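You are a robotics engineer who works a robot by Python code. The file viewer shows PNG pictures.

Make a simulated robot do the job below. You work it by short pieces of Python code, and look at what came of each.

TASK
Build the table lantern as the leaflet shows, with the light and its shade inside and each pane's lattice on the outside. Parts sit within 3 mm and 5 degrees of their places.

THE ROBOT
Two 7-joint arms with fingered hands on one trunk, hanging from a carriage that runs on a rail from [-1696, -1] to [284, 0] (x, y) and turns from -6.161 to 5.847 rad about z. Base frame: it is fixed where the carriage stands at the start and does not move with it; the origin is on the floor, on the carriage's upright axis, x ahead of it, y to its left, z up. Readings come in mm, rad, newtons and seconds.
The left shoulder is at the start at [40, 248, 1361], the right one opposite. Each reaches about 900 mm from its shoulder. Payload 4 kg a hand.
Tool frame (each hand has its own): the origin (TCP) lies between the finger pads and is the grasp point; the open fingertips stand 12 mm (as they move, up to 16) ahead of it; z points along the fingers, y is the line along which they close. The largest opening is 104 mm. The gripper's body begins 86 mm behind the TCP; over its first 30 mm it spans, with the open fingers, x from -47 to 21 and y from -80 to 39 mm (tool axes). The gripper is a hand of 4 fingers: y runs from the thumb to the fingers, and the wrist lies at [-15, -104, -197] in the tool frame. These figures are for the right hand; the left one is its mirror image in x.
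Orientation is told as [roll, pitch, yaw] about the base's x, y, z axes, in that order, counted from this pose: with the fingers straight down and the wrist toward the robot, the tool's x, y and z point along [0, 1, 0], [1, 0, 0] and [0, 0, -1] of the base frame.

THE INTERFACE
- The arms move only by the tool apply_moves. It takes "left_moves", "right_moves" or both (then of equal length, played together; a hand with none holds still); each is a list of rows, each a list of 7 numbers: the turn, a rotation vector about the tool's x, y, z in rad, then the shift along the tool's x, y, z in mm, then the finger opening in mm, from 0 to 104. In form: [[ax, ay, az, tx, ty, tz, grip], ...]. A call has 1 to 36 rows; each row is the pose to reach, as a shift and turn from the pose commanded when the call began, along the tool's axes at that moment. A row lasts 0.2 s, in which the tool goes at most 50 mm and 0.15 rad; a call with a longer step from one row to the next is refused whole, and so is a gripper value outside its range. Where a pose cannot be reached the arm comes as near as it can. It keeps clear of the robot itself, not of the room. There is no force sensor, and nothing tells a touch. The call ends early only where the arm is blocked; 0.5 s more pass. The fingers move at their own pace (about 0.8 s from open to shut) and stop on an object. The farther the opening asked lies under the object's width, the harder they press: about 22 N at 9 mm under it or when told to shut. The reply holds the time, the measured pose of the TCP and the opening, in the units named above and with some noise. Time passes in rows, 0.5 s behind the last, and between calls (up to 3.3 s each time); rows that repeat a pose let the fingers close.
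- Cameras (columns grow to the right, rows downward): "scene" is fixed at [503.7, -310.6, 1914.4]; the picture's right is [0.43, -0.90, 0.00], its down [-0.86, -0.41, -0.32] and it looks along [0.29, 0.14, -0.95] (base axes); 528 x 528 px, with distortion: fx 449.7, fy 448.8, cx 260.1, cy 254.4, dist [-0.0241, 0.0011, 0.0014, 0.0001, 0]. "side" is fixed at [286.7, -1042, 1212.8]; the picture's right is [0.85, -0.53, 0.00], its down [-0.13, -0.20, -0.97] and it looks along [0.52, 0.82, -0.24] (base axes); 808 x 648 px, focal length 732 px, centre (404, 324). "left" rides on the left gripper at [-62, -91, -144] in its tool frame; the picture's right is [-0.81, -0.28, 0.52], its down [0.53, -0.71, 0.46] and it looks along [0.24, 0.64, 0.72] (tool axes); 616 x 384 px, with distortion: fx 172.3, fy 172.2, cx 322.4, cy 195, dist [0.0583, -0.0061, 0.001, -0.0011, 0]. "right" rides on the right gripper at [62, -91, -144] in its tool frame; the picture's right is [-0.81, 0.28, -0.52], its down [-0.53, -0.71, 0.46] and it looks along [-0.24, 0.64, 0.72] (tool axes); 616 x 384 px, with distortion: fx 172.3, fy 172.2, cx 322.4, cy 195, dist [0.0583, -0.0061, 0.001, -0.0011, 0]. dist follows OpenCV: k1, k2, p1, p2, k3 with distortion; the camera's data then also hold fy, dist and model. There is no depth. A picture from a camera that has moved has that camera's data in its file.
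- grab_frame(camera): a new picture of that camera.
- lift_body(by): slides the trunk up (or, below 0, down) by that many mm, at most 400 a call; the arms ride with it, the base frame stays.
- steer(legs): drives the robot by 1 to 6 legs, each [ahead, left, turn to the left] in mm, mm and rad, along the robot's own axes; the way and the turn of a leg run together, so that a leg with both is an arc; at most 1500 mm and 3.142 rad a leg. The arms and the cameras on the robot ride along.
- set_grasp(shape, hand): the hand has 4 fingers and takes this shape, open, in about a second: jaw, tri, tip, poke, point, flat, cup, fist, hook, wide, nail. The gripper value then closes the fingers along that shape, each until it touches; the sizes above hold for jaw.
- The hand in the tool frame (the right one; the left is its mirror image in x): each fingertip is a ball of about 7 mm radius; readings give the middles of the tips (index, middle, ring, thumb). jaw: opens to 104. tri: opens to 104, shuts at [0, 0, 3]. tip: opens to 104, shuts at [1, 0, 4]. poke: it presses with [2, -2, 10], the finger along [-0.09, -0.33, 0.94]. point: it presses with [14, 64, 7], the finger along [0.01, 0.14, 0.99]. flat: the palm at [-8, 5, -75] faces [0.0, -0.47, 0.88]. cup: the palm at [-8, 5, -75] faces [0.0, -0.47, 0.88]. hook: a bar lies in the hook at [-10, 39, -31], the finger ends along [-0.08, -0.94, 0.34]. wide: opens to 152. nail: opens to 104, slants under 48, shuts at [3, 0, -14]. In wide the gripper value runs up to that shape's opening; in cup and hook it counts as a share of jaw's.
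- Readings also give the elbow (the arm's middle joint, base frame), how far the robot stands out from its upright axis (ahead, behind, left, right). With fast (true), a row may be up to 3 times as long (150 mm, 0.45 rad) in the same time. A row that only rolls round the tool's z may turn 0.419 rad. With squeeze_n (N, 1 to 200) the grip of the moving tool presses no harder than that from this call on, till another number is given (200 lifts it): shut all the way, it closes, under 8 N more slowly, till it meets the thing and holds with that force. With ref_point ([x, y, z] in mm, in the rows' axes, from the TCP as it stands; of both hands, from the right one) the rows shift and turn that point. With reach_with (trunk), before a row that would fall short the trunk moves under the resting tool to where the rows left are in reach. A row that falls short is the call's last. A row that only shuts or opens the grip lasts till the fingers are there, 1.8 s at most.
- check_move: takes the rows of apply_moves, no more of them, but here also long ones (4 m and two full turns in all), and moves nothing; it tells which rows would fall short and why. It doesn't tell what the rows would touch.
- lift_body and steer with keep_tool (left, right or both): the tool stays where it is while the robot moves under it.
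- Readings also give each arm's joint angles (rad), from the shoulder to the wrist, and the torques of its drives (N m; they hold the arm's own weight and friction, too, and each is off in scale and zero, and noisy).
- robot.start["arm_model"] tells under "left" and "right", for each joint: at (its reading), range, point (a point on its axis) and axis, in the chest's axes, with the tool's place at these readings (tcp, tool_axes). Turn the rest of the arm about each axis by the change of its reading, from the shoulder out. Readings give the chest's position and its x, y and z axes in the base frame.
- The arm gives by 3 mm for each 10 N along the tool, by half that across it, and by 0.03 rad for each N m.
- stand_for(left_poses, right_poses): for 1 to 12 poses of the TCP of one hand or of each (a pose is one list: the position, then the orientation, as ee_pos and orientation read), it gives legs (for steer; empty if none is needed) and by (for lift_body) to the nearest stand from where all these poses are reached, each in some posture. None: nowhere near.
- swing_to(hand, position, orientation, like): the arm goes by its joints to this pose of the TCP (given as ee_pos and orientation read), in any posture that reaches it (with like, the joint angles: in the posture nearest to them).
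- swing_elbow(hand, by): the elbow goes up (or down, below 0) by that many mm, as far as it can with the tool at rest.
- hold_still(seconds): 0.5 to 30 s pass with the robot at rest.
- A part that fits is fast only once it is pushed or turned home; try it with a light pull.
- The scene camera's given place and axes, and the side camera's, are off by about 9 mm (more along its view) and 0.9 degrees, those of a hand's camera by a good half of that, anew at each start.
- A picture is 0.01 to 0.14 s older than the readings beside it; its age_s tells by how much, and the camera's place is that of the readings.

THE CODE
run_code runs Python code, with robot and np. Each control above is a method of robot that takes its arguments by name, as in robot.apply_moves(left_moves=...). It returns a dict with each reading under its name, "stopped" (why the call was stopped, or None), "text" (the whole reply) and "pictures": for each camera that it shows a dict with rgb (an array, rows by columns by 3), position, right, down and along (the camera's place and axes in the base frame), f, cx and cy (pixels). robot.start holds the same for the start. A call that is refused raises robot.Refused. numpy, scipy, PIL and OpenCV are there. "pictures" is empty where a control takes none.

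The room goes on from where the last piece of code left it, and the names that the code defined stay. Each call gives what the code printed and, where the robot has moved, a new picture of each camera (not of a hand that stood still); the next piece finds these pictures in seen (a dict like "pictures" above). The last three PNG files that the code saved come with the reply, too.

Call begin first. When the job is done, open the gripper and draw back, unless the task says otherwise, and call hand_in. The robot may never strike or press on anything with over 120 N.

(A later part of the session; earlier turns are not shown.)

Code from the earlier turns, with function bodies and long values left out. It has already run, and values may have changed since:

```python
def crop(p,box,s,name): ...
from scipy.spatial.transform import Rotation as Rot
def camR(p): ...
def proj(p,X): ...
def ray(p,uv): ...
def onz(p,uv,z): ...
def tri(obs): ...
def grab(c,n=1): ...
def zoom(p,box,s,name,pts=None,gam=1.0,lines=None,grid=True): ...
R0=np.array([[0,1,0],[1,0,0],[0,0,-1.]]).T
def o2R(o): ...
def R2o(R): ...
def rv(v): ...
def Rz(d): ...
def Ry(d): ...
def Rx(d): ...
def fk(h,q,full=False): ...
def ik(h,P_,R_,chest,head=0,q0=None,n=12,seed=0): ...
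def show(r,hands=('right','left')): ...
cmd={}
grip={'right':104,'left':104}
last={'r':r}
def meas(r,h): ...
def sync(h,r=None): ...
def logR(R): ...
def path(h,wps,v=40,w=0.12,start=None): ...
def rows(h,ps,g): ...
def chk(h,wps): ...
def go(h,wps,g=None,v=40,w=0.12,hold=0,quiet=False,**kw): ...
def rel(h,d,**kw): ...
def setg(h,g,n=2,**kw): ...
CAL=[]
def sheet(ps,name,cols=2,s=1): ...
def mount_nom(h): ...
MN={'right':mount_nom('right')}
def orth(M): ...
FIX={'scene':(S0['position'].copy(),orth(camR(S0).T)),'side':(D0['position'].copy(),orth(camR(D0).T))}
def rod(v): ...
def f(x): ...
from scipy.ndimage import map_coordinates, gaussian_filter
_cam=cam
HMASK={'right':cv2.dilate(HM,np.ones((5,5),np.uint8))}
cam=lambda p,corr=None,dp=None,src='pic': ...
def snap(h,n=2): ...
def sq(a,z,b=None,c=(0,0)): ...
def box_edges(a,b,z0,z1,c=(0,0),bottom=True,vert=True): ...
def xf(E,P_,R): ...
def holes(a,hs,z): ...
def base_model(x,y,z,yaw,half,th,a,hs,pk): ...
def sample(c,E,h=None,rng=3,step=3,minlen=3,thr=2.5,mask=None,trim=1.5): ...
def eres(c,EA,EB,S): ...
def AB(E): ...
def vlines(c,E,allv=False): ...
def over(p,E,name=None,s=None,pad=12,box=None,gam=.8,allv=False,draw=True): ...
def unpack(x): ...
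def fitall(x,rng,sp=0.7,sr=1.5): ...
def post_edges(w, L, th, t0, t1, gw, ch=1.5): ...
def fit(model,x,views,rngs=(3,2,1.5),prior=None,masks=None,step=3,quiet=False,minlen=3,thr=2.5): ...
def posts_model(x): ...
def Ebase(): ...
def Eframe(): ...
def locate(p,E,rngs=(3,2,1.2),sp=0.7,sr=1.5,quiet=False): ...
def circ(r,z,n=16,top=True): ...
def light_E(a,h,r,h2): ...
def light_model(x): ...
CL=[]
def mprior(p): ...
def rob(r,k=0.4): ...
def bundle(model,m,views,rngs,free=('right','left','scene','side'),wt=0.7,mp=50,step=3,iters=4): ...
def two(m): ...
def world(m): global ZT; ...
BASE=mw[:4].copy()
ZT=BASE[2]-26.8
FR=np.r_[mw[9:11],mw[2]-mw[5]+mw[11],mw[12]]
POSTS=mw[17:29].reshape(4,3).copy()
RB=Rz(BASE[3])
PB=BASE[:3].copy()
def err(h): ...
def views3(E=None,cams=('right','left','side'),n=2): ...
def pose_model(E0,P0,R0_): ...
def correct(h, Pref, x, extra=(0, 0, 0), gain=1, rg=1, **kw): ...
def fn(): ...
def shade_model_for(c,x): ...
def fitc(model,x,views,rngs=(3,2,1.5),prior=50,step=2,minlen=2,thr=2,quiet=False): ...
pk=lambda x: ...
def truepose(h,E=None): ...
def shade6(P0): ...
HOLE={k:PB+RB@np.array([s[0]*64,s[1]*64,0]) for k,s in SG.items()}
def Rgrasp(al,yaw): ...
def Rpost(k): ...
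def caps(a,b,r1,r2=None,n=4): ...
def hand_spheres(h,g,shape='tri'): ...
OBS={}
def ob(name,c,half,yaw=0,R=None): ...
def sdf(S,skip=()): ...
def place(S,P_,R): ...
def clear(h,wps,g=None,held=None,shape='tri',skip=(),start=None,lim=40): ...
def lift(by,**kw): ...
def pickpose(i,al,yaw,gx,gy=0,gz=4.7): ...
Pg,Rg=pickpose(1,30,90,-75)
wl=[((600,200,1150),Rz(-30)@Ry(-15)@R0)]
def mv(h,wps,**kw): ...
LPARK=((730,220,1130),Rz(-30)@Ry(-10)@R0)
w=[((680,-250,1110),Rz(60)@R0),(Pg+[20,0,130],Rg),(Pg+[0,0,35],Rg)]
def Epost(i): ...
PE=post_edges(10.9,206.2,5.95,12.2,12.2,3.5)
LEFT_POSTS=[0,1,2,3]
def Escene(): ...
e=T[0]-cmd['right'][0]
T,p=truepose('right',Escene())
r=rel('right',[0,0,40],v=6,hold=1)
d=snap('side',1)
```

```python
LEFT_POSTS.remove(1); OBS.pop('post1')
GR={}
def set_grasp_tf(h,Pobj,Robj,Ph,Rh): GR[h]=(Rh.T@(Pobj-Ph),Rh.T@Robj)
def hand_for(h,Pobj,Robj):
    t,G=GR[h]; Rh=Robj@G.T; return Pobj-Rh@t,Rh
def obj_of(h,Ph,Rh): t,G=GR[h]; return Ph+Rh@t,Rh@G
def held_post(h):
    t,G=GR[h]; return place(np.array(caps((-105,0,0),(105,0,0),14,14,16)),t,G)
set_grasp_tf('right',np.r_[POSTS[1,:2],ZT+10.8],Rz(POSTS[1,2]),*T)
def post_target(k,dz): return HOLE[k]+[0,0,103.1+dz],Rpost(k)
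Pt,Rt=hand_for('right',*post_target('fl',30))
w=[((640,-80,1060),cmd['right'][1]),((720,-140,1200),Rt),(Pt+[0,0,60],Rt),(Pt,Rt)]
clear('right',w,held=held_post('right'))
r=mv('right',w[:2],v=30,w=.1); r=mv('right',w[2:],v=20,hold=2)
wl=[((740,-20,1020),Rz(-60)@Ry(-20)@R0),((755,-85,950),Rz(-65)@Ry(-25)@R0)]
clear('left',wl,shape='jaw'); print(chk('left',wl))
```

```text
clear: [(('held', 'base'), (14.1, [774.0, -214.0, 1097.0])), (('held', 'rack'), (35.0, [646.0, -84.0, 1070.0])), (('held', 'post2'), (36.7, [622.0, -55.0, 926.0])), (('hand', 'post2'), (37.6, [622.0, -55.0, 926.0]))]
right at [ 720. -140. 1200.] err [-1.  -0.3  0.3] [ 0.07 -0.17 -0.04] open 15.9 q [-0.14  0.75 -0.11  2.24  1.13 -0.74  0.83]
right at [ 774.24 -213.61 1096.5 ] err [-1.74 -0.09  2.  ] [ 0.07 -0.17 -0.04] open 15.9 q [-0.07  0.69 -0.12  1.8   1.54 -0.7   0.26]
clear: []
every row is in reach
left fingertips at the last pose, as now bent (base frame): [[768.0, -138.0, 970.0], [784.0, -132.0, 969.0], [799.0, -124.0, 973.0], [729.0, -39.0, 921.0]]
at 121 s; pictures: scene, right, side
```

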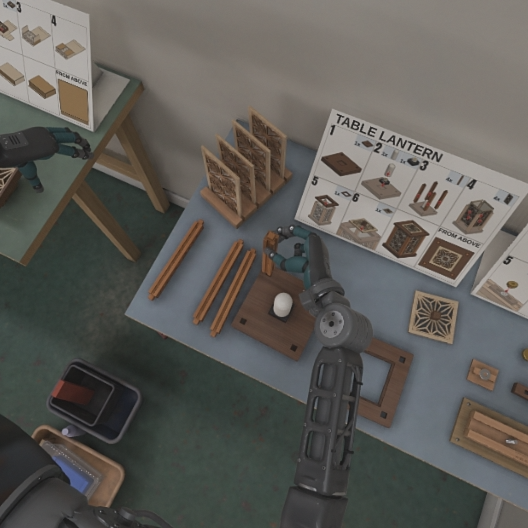

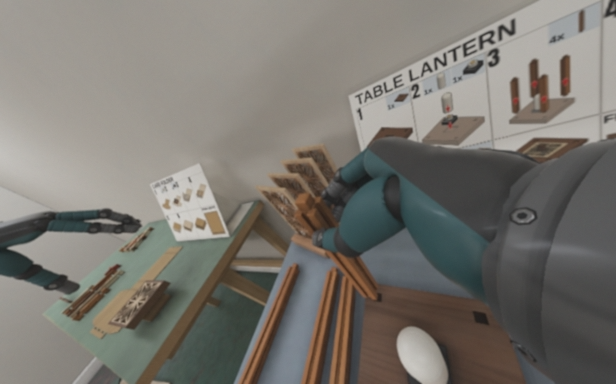

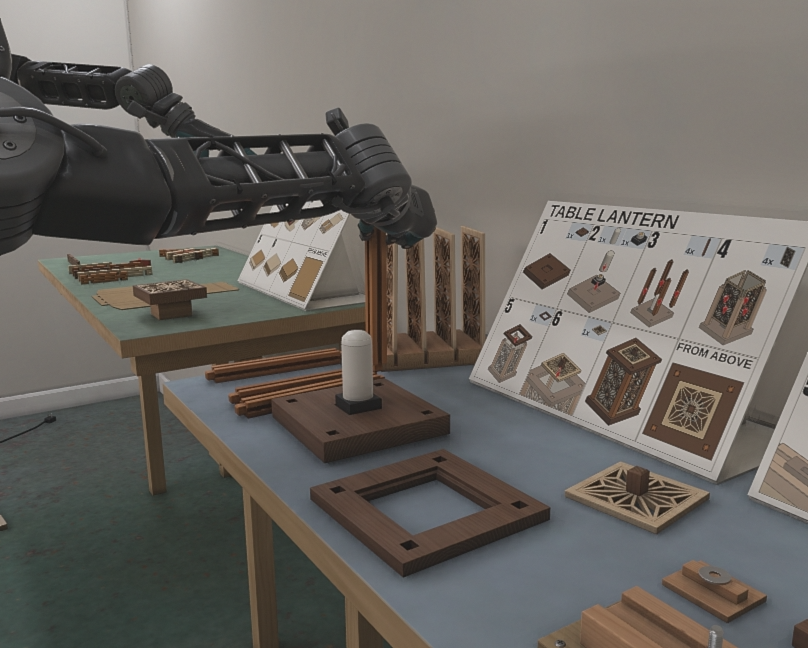

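```python
def chest(): return np.array(last['r']['chest position'],float)
def head(): a=np.array(last['r']['chest axes'][0]); return np.degrees(np.arctan2(a[1],a[0]))
def camat(h,P_,R): 
    p=dict(CL[0] if h=='left' else CAL[0]); p['pic']=(np.array(P_,float),R); p['dp']=np.zeros(6); return cam(p)
def arm_spheres(h,q,ch=None,hd=None):
    ch=chest() if ch is None else ch; hd=head() if hd is None else hd
    pts=fk(h,q,True)[2]@Rz(hd).T+ch
    return np.array(caps(pts[1],pts[3],60,60,5)+caps(pts[3],pts[5],60,42,7))
def observer(h,tgts,az,el,dist,n=4000,margin=28,extra=None,seed=0,top=3,daz=15,dele=12,ddist=(.9,1.4),g=None):
    rs=np.random.RandomState(seed); tg=np.array(tgts,float); t0=tg[0]; H=hand_spheres(h,g or max(grip[h],20),last['r'][h+'_shape'] if last['r'][h+'_shape'] in('tri','jaw') else 'jaw'); o='left' if h=='right' else 'right'
    So=np.r_[place(hand_spheres(o,max(grip[o],20)),*cmd[o]),arm_spheres(o,last['r'][o+'_joint angles'])]
    if extra is not None: So=np.r_[So,extra]
    Rm=MN[h][1]; C=[]
    for i in range(n):
        a=np.radians(az+rs.uniform(-daz,daz)); e=np.radians(el+rs.uniform(-dele,dele)); D=dist*rs.uniform(*ddist)
        d=np.array([np.cos(a)*np.cos(e),np.sin(a)*np.cos(e),-np.sin(e)]); Cp=t0-d*D
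        sx=1 if h=='left' else -1; dc=np.array([sx*rs.uniform(.15,.9),rs.uniform(-.6,.6),1]); dt=Rm@dc/np.linalg.norm(dc)
        R=rod(d*rs.uniform(-np.pi,np.pi))@Rot.align_vectors([d],[dt])[0].as_matrix(); P_=Cp-R@MN[h][0]
        if (R@[0,-.47,-.88])[2]<-.05: continue
        c=camat(h,P_,R); u=proj(c,tg)
        if ((tg-Cp)@c['along']).min()<40 or u[:,0].min()<15 or u[:,0].max()>600 or u[:,1].min()<12 or u[:,1].max()>372 or HMASK[h][u[:,1].astype(int),u[:,0].astype(int)].any(): continue
        W=place(H,P_,R); m=min(min(sdf(W).values()),np.min(np.linalg.norm(W[:,None,:3]-So[None,:,:3],axis=2)-W[:,None,3]-So[None,:,3]))
        if m<margin: continue
        C.append((D/dist+np.linalg.norm(logR(R@cmd[h][1].T))*.25,P_,R,m,D,np.degrees(a),np.degrees(e)))
    C.sort(key=lambda a:a[0]); out=[]
    for s,P_,R,m,D,a,e in C[:40]:
        o_=ik(h,P_,R,chest(),head(),q0=last['r'][h+'_joint angles'],n=1)
        if o_ and o_[0][0]>.2 and min(sdf(arm_spheres(h,o_[0][1])).values())>30:
            out.append((P_,R)); print('obs',P_,np.degrees(R2o(R)),'clear',round(m),'D',round(D),'az',round(a),'el',round(e),'marg',round(o_[0][0],2))
            if len(out)>=top: break
    return out
hp=place(held_post('right'),*cmd['right'])
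O=observer('left',[HOLE['fl'],HOLE['fl']+[0,0,150],HOLE['nl'],HOLE['fr']],-35,25,200,extra=hp)
clear('left',[(O[0][0]+[0,40,60],O[0][1]),O[0]],shape='jaw')
```

```text
obs [ 832.18 -137.05  975.3 ] [ 27.12 -40.91 -61.22] clear 39 D 200 az -50 el 31 marg 0.32
obs [767.32 -90.28 930.76] [ 30.06 -10.96 -41.16] clear 43 D 226 az -29 el 31 marg 0.47
obs [ 808.27 -130.22  995.93] [  9.53 -62.78 -49.57] clear 48 D 214 az -47 el 24 marg 0.41
clear: [(('hand', 'rack'), (6.5, [821.0, -61.0, 1046.0]))]
at 121 s; pictures: none, as the robot has not moved
```

```python
wl=[((720,-20,1020),O[1][1]),O[1]]; clear('left',wl,shape='jaw')
mv('left',wl,hold=2)
def post_model_at(k,dz):
    P0,R0_=post_target(k,dz); R1=R0_
    return lambda x: xf(PE,HOLE[k]+[0,0,dz]+x[:3]+rod(np.radians(x[3:6]))@[0,0,103.1],rod(np.radians(x[3:6]))@R1)
V=views3(Ebase()[:28],n=2)
pm=post_model_at('fl',30)
sheet([over(p,pm(np.zeros(6)),s=4,pad=25) for p in V],fn(),cols=3)
```

```text
clear: []
left at [767.32 -90.28 930.76] err [-5.92 -1.32 -0.46] [-0.02  0.03  0.13] open 103.9 q [ 0.48  0.08 -1.29  1.33 -0.46 -0.99  0.7 ]
true-cmd [-1.99  1.38  1.67] [ 1.06 -2.15 -1.28] meas-cmd [-1.46  0.89  1.81] n 95 med 0.11
true-cmd [-5.41 -0.1  -1.2 ] [1.52 1.36 0.04] meas-cmd [-5.84 -1.34 -1.04] n 260 med 0.15
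at 124 s; pictures: scene, left, side
```

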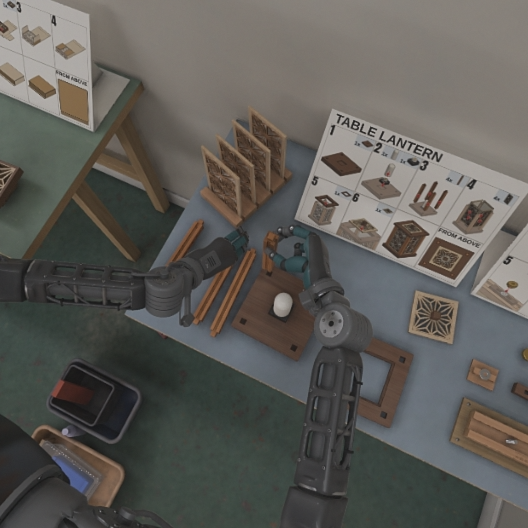

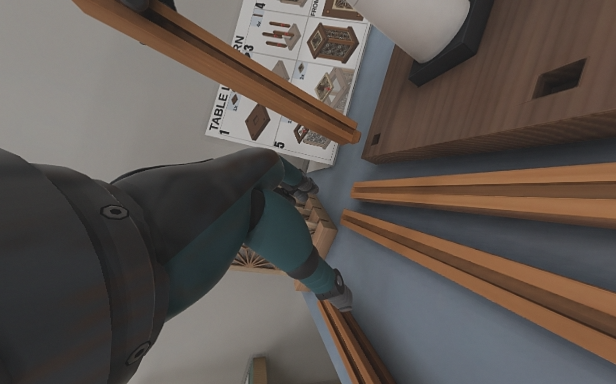

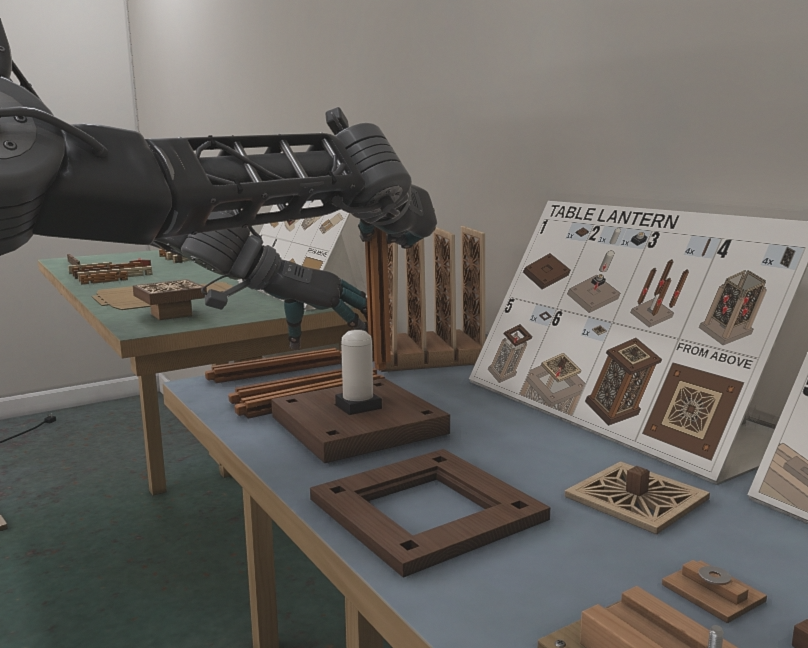

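View /workdir/runs/start0/v11.png

```text
read_image /workdir/runs/start0/v11.png failed: ret.returncode=1, ret.stderr=b'convert: the picture is 4548x876 pixels; each side may be at most 4096\n'
```

```python
def vlines(c,E,allv=False):
    L=[]
    for A,B,n1,n2 in E:
        v=c['position']-(A+B)/2
        if allv or max(v@n1,v@n2)>0:
            X=A+np.linspace(0,1,12)[:,None]*(B-A); q=(X-c['position'])@camR(c).T; ok=(q[:,2]>10)&(np.hypot(q[:,0],q[:,1])<2.3*q[:,2])
            if ok.sum()>1: L.append(proj(c,X[ok]))
    return L
def over(p,E,name=None,size=640,pad=12,box=None,gam=.8,allv=False,draw=True,focus=None,s=None):
    c=cam(p) if 'h' in p else p; L=vlines(c,E,allv); U=np.concatenate(L) if focus is None else proj(c,focus)
    H,W=c['rgb'].shape[:2]; U=np.clip(U,0,[W-1,H-1])
    if box is None: box=(max(0,U[:,0].min()-pad),max(0,U[:,1].min()-pad),min(W,U[:,0].max()+pad),min(H,U[:,1].max()+pad))
    s=min(12,size/max(box[2]-box[0],box[3]-box[1]))
    return zoom(c,box,s,name,lines=L if draw else None,gam=gam)
def coarse(model,views,x0,axes,span,stepx):
    # grid search on edge strength along the projected edges
    cs=[cam(p) for p in views]; Gs=[]
    for c in cs:
        im=gaussian_filter(c['rgbf'],(.8,.8,0)); Gs.append(np.gradient(im,axis=(0,1)))
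    import itertools
    best=[]
    for d in itertools.product(*[np.arange(-s,s+1e-6,t) for s,t in zip(span,stepx)]):
        x=np.array(x0,float); x[list(axes)]+=d; E=model(x); EA,EB=AB(E); N1=np.array([e[2] for e in E]); N2=np.array([e[3] for e in E]); Ln=np.linalg.norm(EB-EA,axis=1); sc=0
        for c,G,p in zip(cs,Gs,views):
            v=c['position']-(EA+EB)/2; ok=(np.maximum((v*N1).sum(1),(v*N2).sum(1))>0)&(Ln>40)
            t=np.linspace(.03,.97,16)[None,:,None]; X=(EA[ok][:,None]+t*(EB-EA)[ok][:,None]); D=np.repeat((EB-EA)[ok],16,0); X=X.reshape(-1,3)
            u=proj(c,X); dd=proj(c,X+D*1e-3)-u; dd/=np.linalg.norm(dd,axis=1)[:,None]; H,W=c['rgb'].shape[:2]
            m=(u[:,0]>0)&(u[:,0]<W-1)&(u[:,1]>0)&(u[:,1]<H-1); u=np.round(u[m]).astype(int); dd=dd[m]
            g=np.linalg.norm(G[1][u[:,1],u[:,0]]*-dd[:,1:2]+G[0][u[:,1],u[:,0]]*dd[:,:1],axis=1); sc+=np.sum(np.sqrt(g))/max(len(m),1)
        best.append((sc,x))
    best.sort(key=lambda a:-a[0]); return best[0][1]
sheet([over(p,pm(np.zeros(6)),pad=25) for p in V],fn(),cols=3)
```

```text
at 124 s; pictures: v12.png
```

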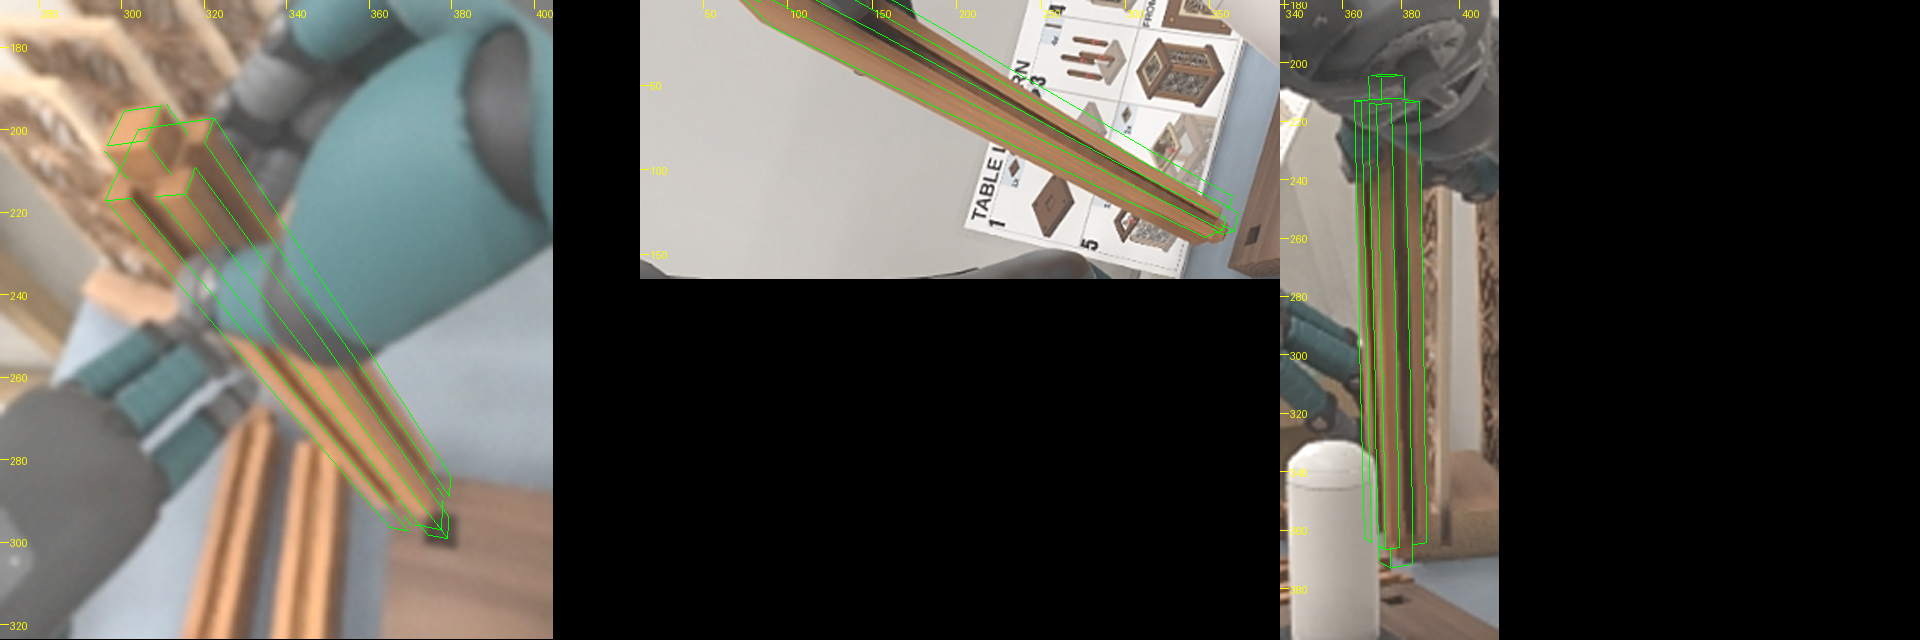

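```python
def visible(c,X):
    ok=np.ones(len(X),bool); D=c['position']-X; L=np.linalg.norm(D,axis=1); D=D/L[:,None]
    S=c.get('osph')
    if S is not None:
        v=S[None,:,:3]-X[:,None]; t=np.clip(np.einsum('nmk,nk->nm',v,D),0,L[:,None]-45); ok&=(np.linalg.norm(v-t[...,None]*D[:,None],axis=2)>S[None,:,3]).all(1)
    for cb,R,hf in c.get('obox',[]):
        o=(X-cb)@R; d=D@R; d=np.where(np.abs(d)<1e-9,1e-9,d); t1=(-hf-o)/d; t2=(hf-o)/d; tn=np.minimum(t1,t2).max(1); tf=np.maximum(t1,t2).min(1)
        ok&=~((tn<tf)&(tf>3)&(tn<L))
    return ok
_sample=sample
def sample(c,E,h=None,**kw):
    if 'osph' in c and h in HMASK and kw.get('mask') is None: kw['mask']=np.zeros_like(HMASK[h])
    S=_sample(c,E,h,**kw)
    if 'osph' not in c or not len(S[0]): return S
    EA,EB=AB(E); i,t=S[:2]; ok=visible(c,EA[i]+t[:,None]*(EB[i]-EA[i])); return tuple(a[ok] for a in S)
def cam(p,corr=None,dp=None,src='pic'):
    c=_cam(p,corr,dp,src)
    for k in('osph','obox'):
        if k in p: c[k]=p[k]
    return c
def occl(p,boxes=('shade',),extra=()):
    r=last['r']; S=[]
    for h in('left','right'):
        Hs=hand_spheres(h,r[h+'_opening'],r[h+'_shape'] if r[h+'_shape'] in('tri','jaw') else 'jaw'); Hs[:,3]+=2
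        if h==p['h']: Hs=Hs[:-8]
        S.append(place(Hs,*meas(r,h)))
        if h!=p['h']: S.append(arm_spheres(h,r[h+'_joint angles']))
    p['osph']=np.concatenate(S); p['obox']=[OBS[k] for k in OBS if k in boxes or k.startswith(('P_','W_'))]+list(extra); return p
def Eref(): return Ebase()[:28]
def views3(E=None,cams=('right','left','side'),n=1,extra=(),quiet=False):
    V=[]
    for h in cams:
        p=occl(snap(h,n),extra=extra)
        if h not in FIX: locate(p,E or Eref(),quiet=quiet)
        p['obox']=p['obox'][:len(p['obox'])-len(extra)]
        V.append(p)
    return V
for p in V: occl(p)
x=fit(pm,[1,7,1,1.9,0,0],V,rngs=(3,2,1.5,1.2),minlen=2.5,step=2.5)
sheet([over(p,pm(x),pad=25) for p in V]+[over(p,pm(x)+Eref(),focus=[HOLE['fl'],HOLE['fl']+[0,0,45]],pad=18) for p in V],fn(),cols=3)
```

```text
fit [ 6.35  6.    1.64  1.5  -1.93  0.06] sd [0.04 0.03 0.1  0.01 0.02 0.08] n [202, 559, 282] med 0.13
at 124 s; pictures: v13.png
```

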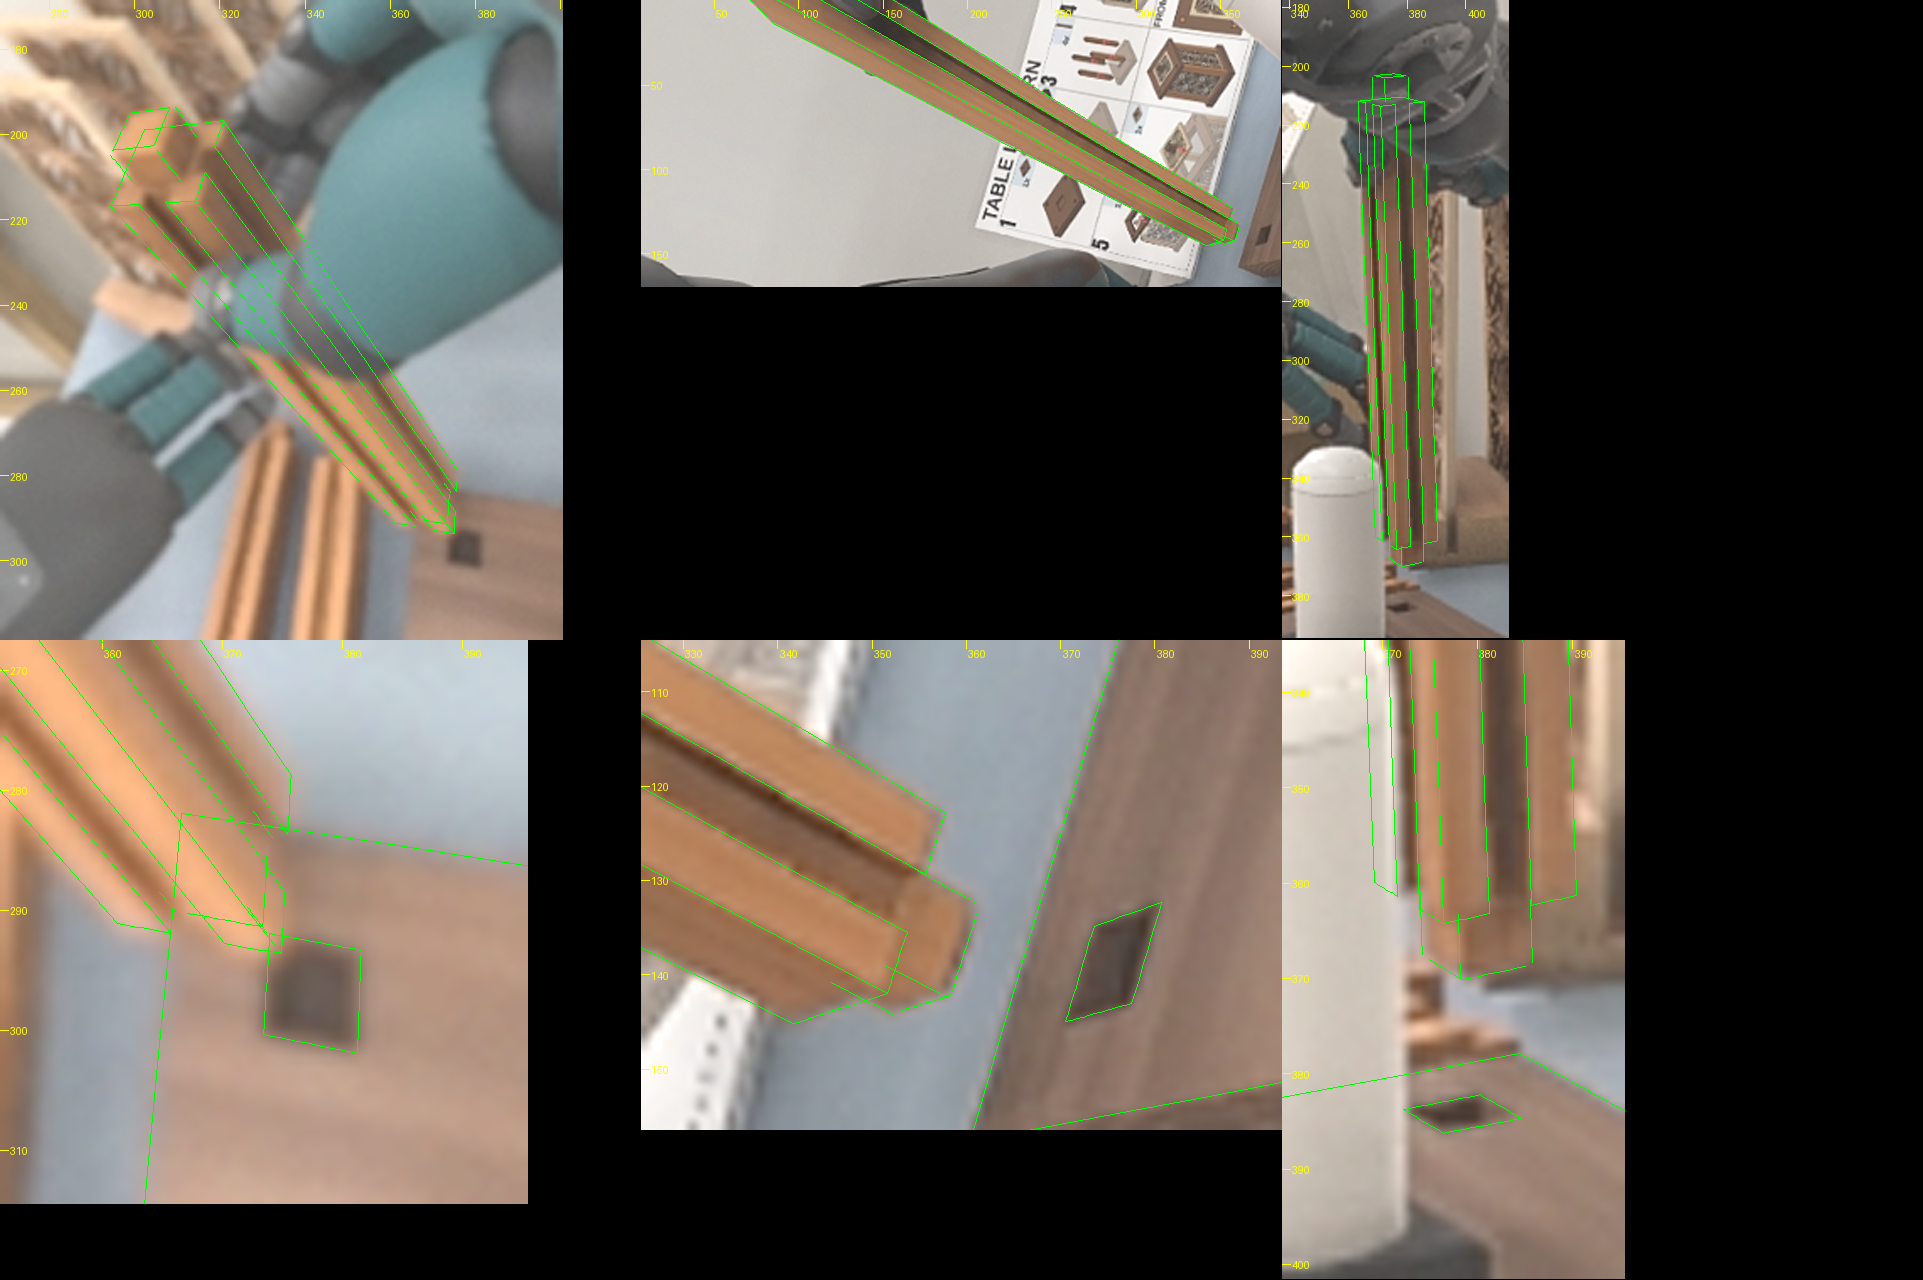

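```python
def postbox(k,dz,x=np.zeros(6)): return (HOLE[k]+[x[0],x[1],103.1+dz+x[2]],RB,np.array([11,11,103.]))
def meas_post(k,dz,x0=np.zeros(6),rngs=(2.5,1.5,1.2),n=1,cams=('right','left','side')):
    V=views3(n=n,extra=[postbox(k,dz,x0)],quiet=True,cams=cams); pm=post_model_at(k,dz)
    if dz<12:
        for p in V: p['obox']=p['obox']+[(PB-[0,0,15],RB,np.array([85,85,14.5]))]
    x=fit(pm,x0,V,rngs=rngs,minlen=2.5,step=2.5); return x,V,pm
def showpost(k,x,V,pm,draw=True): sheet([over(p,pm(x),pad=25,size=520) for p in V]+[over(p,pm(x)+Eref(),focus=[HOLE[k],HOLE[k]+[0,0,35]],pad=18,size=520,draw=draw) for p in V],fn(),cols=len(V))
def servo_post(h,k,dz,x,dz2=14.5,tol=.4,nmax=5):
    correct(h,HOLE[k]+[0,0,dz],x,extra=(0,0,dz2+3-dz),v=4,w=.02,hold=1,quiet=True); x,V,pm=meas_post(k,dz2+3,rngs=(3,2,1.5,1.2))
    correct(h,HOLE[k]+[0,0,dz2+3],x,extra=(0,0,-3),gain=.85,rg=.8,v=1.5,hold=1,quiet=True)
    for i in range(nmax):
        x,V,pm=meas_post(k,dz2)
        if np.abs(x[:2]).max()<tol: break
        y=x.copy(); y[2]=max(min(x[2],0),-1) if x[2]<-1 else 0
        correct(h,HOLE[k]+[0,0,dz2],y,gain=.75,rg=0,hold=1,quiet=True)
    return x,V,pm
x,V,pm=servo_post('right','fl',30,x); showpost('fl',x,V,pm)
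```

```text
fit [-3.64 -0.07 -1.4   0.03  1.38 -1.34] sd [0.04 0.03 0.08 0.01 0.02 0.08] n [212, 562, 240] med 0.15
fit [-1.59 -0.92  1.09 -0.31  0.24 -0.05] sd [0.04 0.03 0.08 0.01 0.02 0.08] n [213, 559, 247] med 0.14
fit [-0.22 -0.12  1.12 -0.24  0.29 -0.03] sd [0.04 0.03 0.08 0.01 0.02 0.08] n [214, 558, 263] med 0.13
at 127 s; pictures: scene, right, side, v14.png
```

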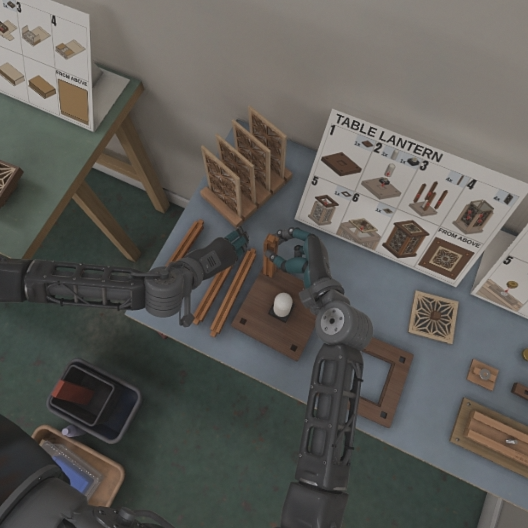

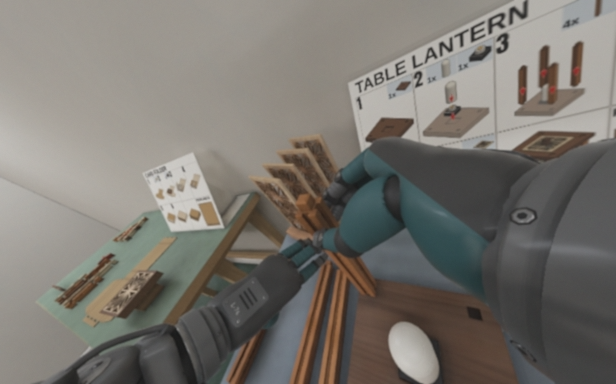

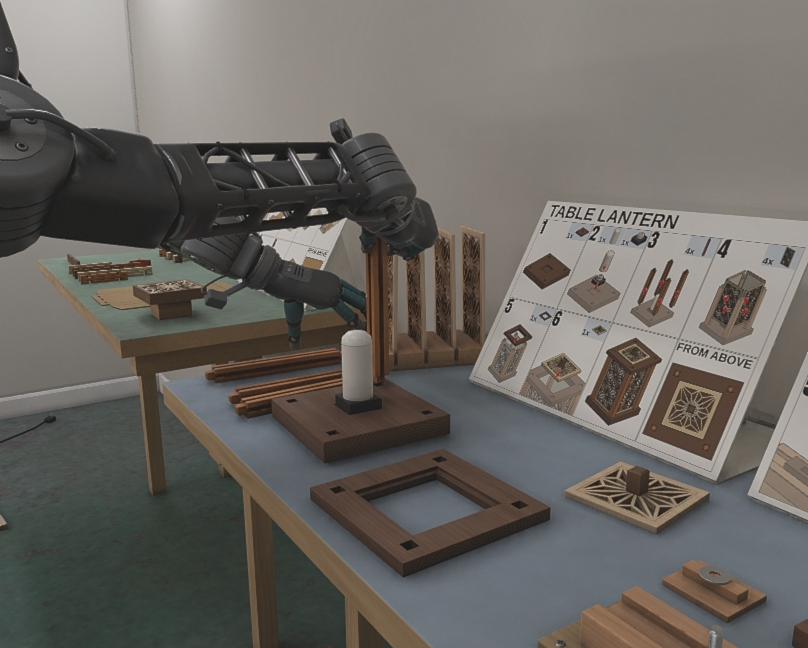

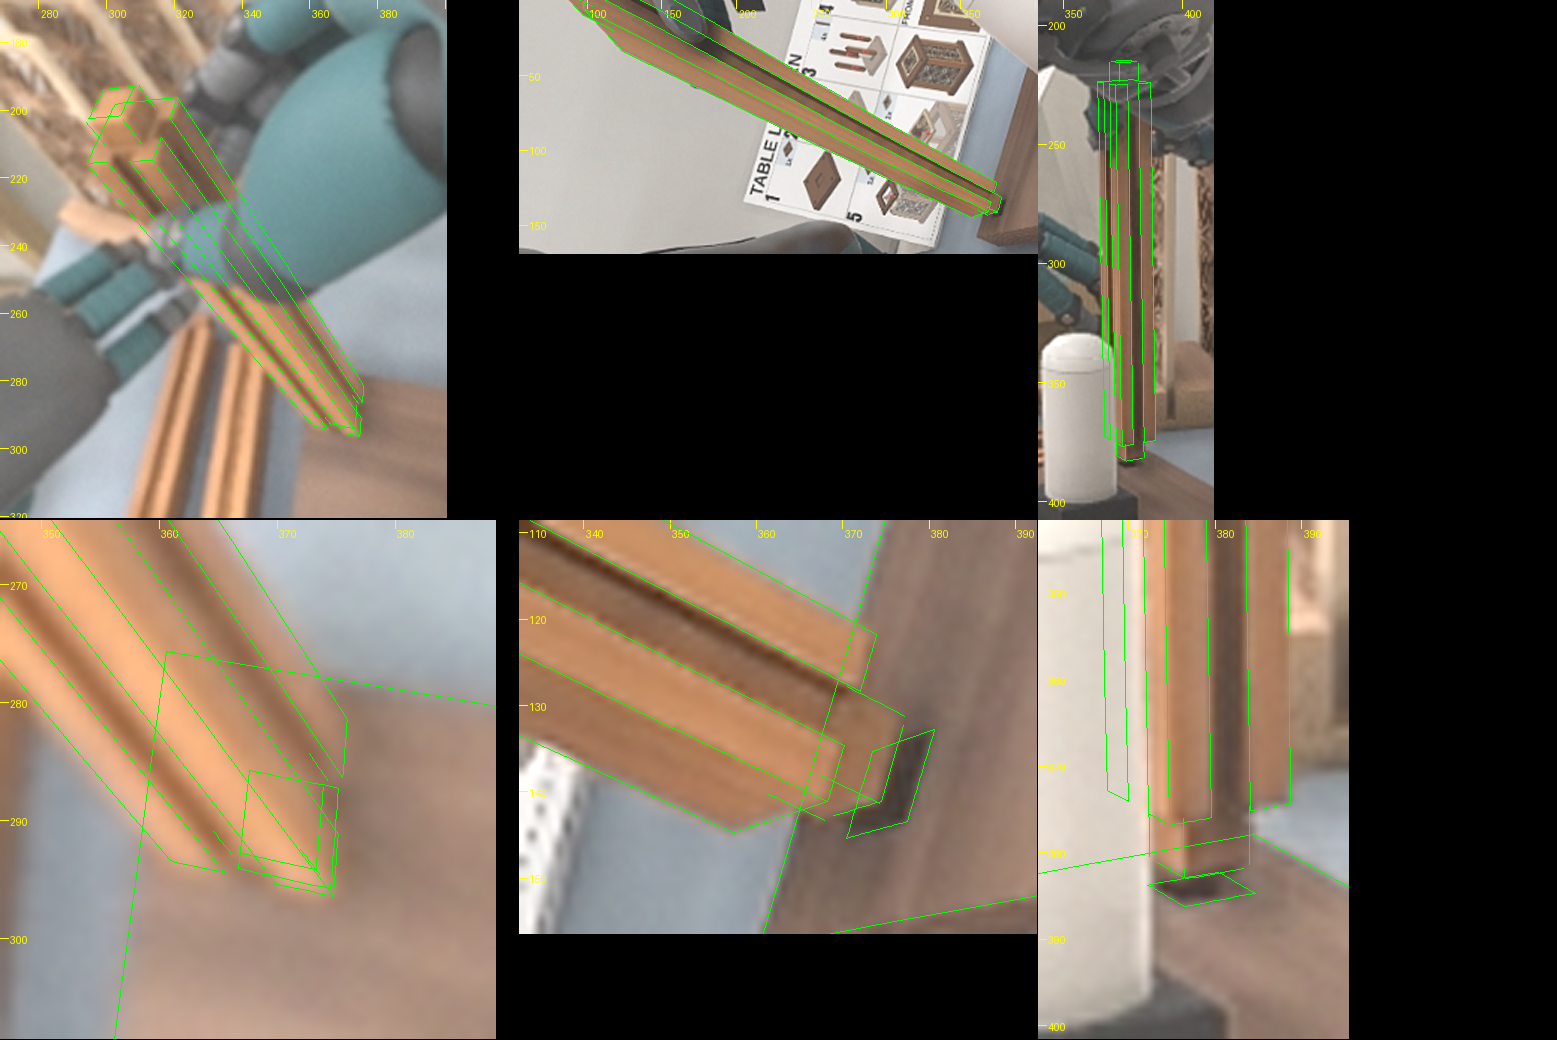

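```python
def descend_post(h,k,dz,steps):
    for s in steps:
        r=rel(h,[0,0,-s],v=1.2,hold=1,quiet=True); dz-=s
        x,V,pm=meas_post(k,max(dz,0),np.r_[0,0,.5,0,0,0],rngs=(3,2,1.5,1.2)); print('  dz cmd',dz,'actual',max(dz,0)+x[2],'err',err(h),'tq',r[h+'_joint torques'][:4])
        if x[2]>3: print('not going in'); break
    return x,V,pm
x,V,pm=descend_post('right','fl',15.6,[3,3,4]); showpost('fl',x,V,pm)
```

```text
fit [-0.02 -0.11 -0.52 -0.28  0.25  0.12] sd [0.04 0.03 0.07 0.01 0.02 0.08] n [210, 555, 261] med 0.13
  dz cmd 12.6 actual 12.083693380298897 err [-2.61  0.31  2.48] tq [8.52, 7.62, 6.31, 6.5]
fit [ 0.13  0.12 -0.41 -0.05 -0.12 -0.05] sd [0.04 0.03 0.08 0.01 0.02 0.09] n [215, 541, 257] med 0.14
  dz cmd 9.6 actual 9.191032524956787 err [-1.71 -0.09  0.48] tq [8.08, 7.74, 6.34, 6.54]
fit [ 0.09  0.09 -0.02 -0.38  0.07 -0.64] sd [0.04 0.03 0.06 0.01 0.02 0.09] n [213, 542, 249] med 0.14
  dz cmd 5.6 actual 5.578523872646918 err [-3.11 -0.29  0.38] tq [8.82, 7.54, 5.99, 6.49]
at 130 s; pictures: scene, right, side, v15.png
```

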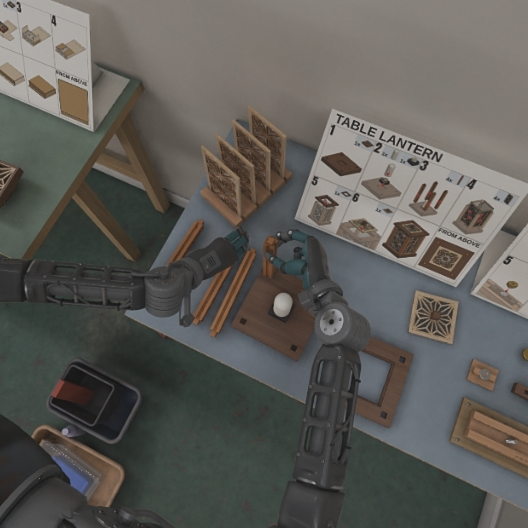

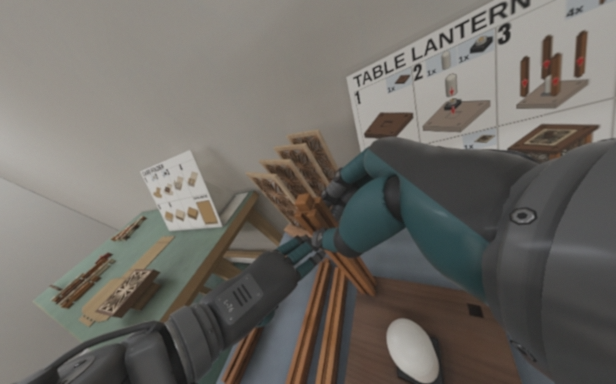

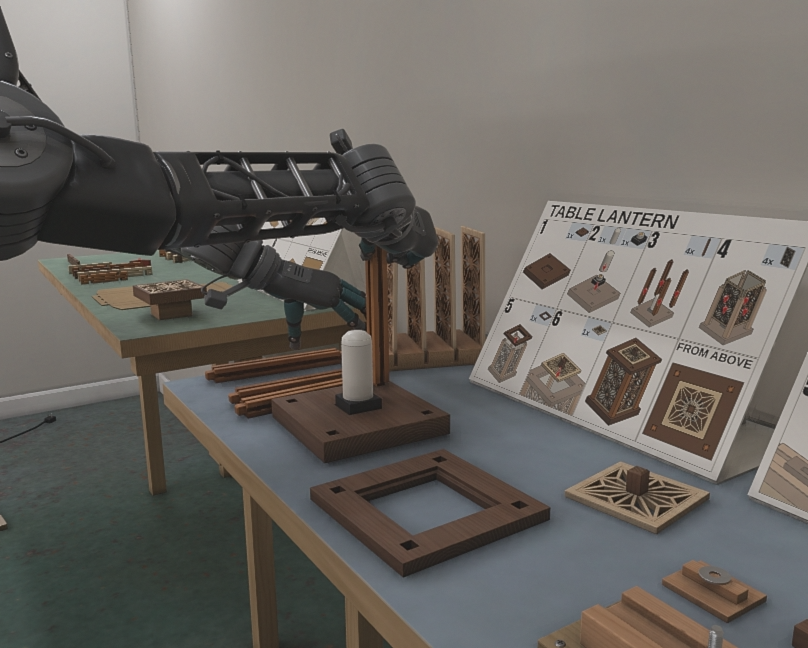

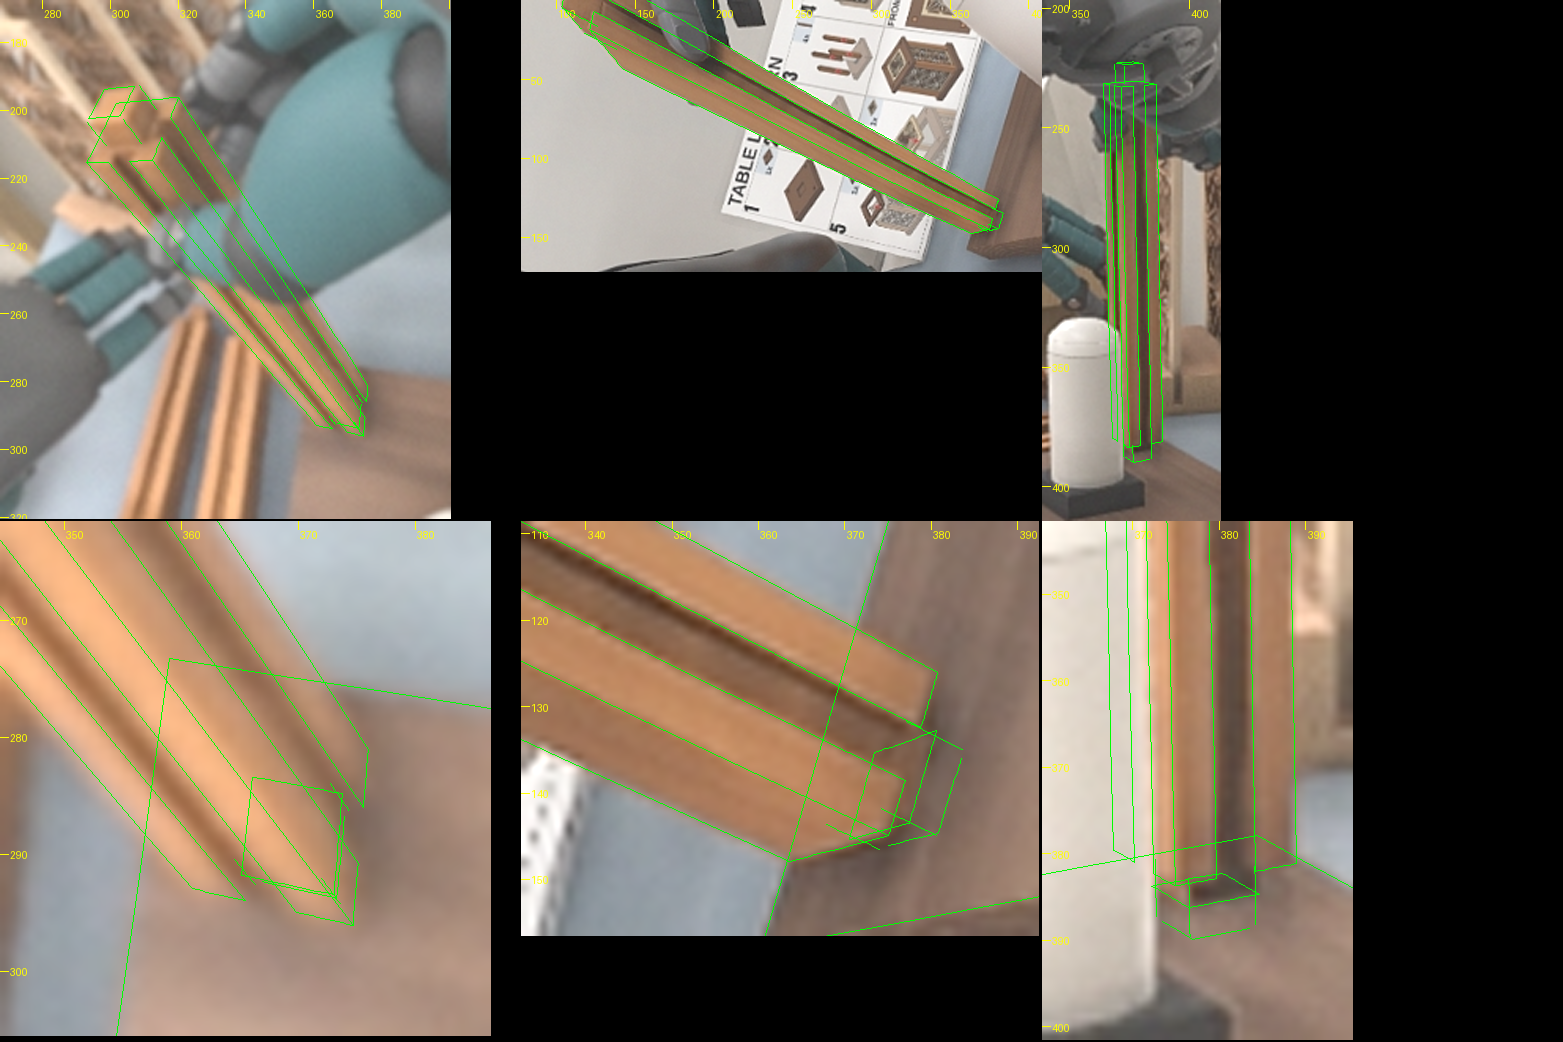

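```python
x,V,pm=descend_post('right','fl',5.6,[3,2.6,2.4]); showpost('fl',x,V,pm,draw=False)
```

```text
fit [ 0.02  0.22  0.75 -0.38  0.11 -0.78] sd [0.04 0.03 0.07 0.01 0.02 0.09] n [207, 532, 241] med 0.13
  dz cmd 2.5999999999999996 actual 3.352082182378515 err [-3.21 -0.49  2.18] tq [8.54, 7.42, 6.24, 6.56]
fit [ 0.09  0.15  0.79 -0.22  0.01 -0.89] sd [0.04 0.03 0.08 0.01 0.02 0.09] n [215, 525, 237] med 0.14
  dz cmd -4.440892098500626e-16 actual 0.7882582154080358 err [-2.61 -1.29  1.68] tq [7.4, 8.32, 5.76, 6.56]
fit [ 0.18  0.25  0.85 -0.25  0.09 -1.02] sd [0.04 0.03 0.07 0.01 0.02 0.09] n [215, 525, 232] med 0.13
  dz cmd -2.4000000000000004 actual 0.8488738969790023 err [-2.11 -0.99  3.68] tq [6.45, 8.0, 4.81, 5.21]
at 133 s; pictures: scene, right, side, v16.png
```

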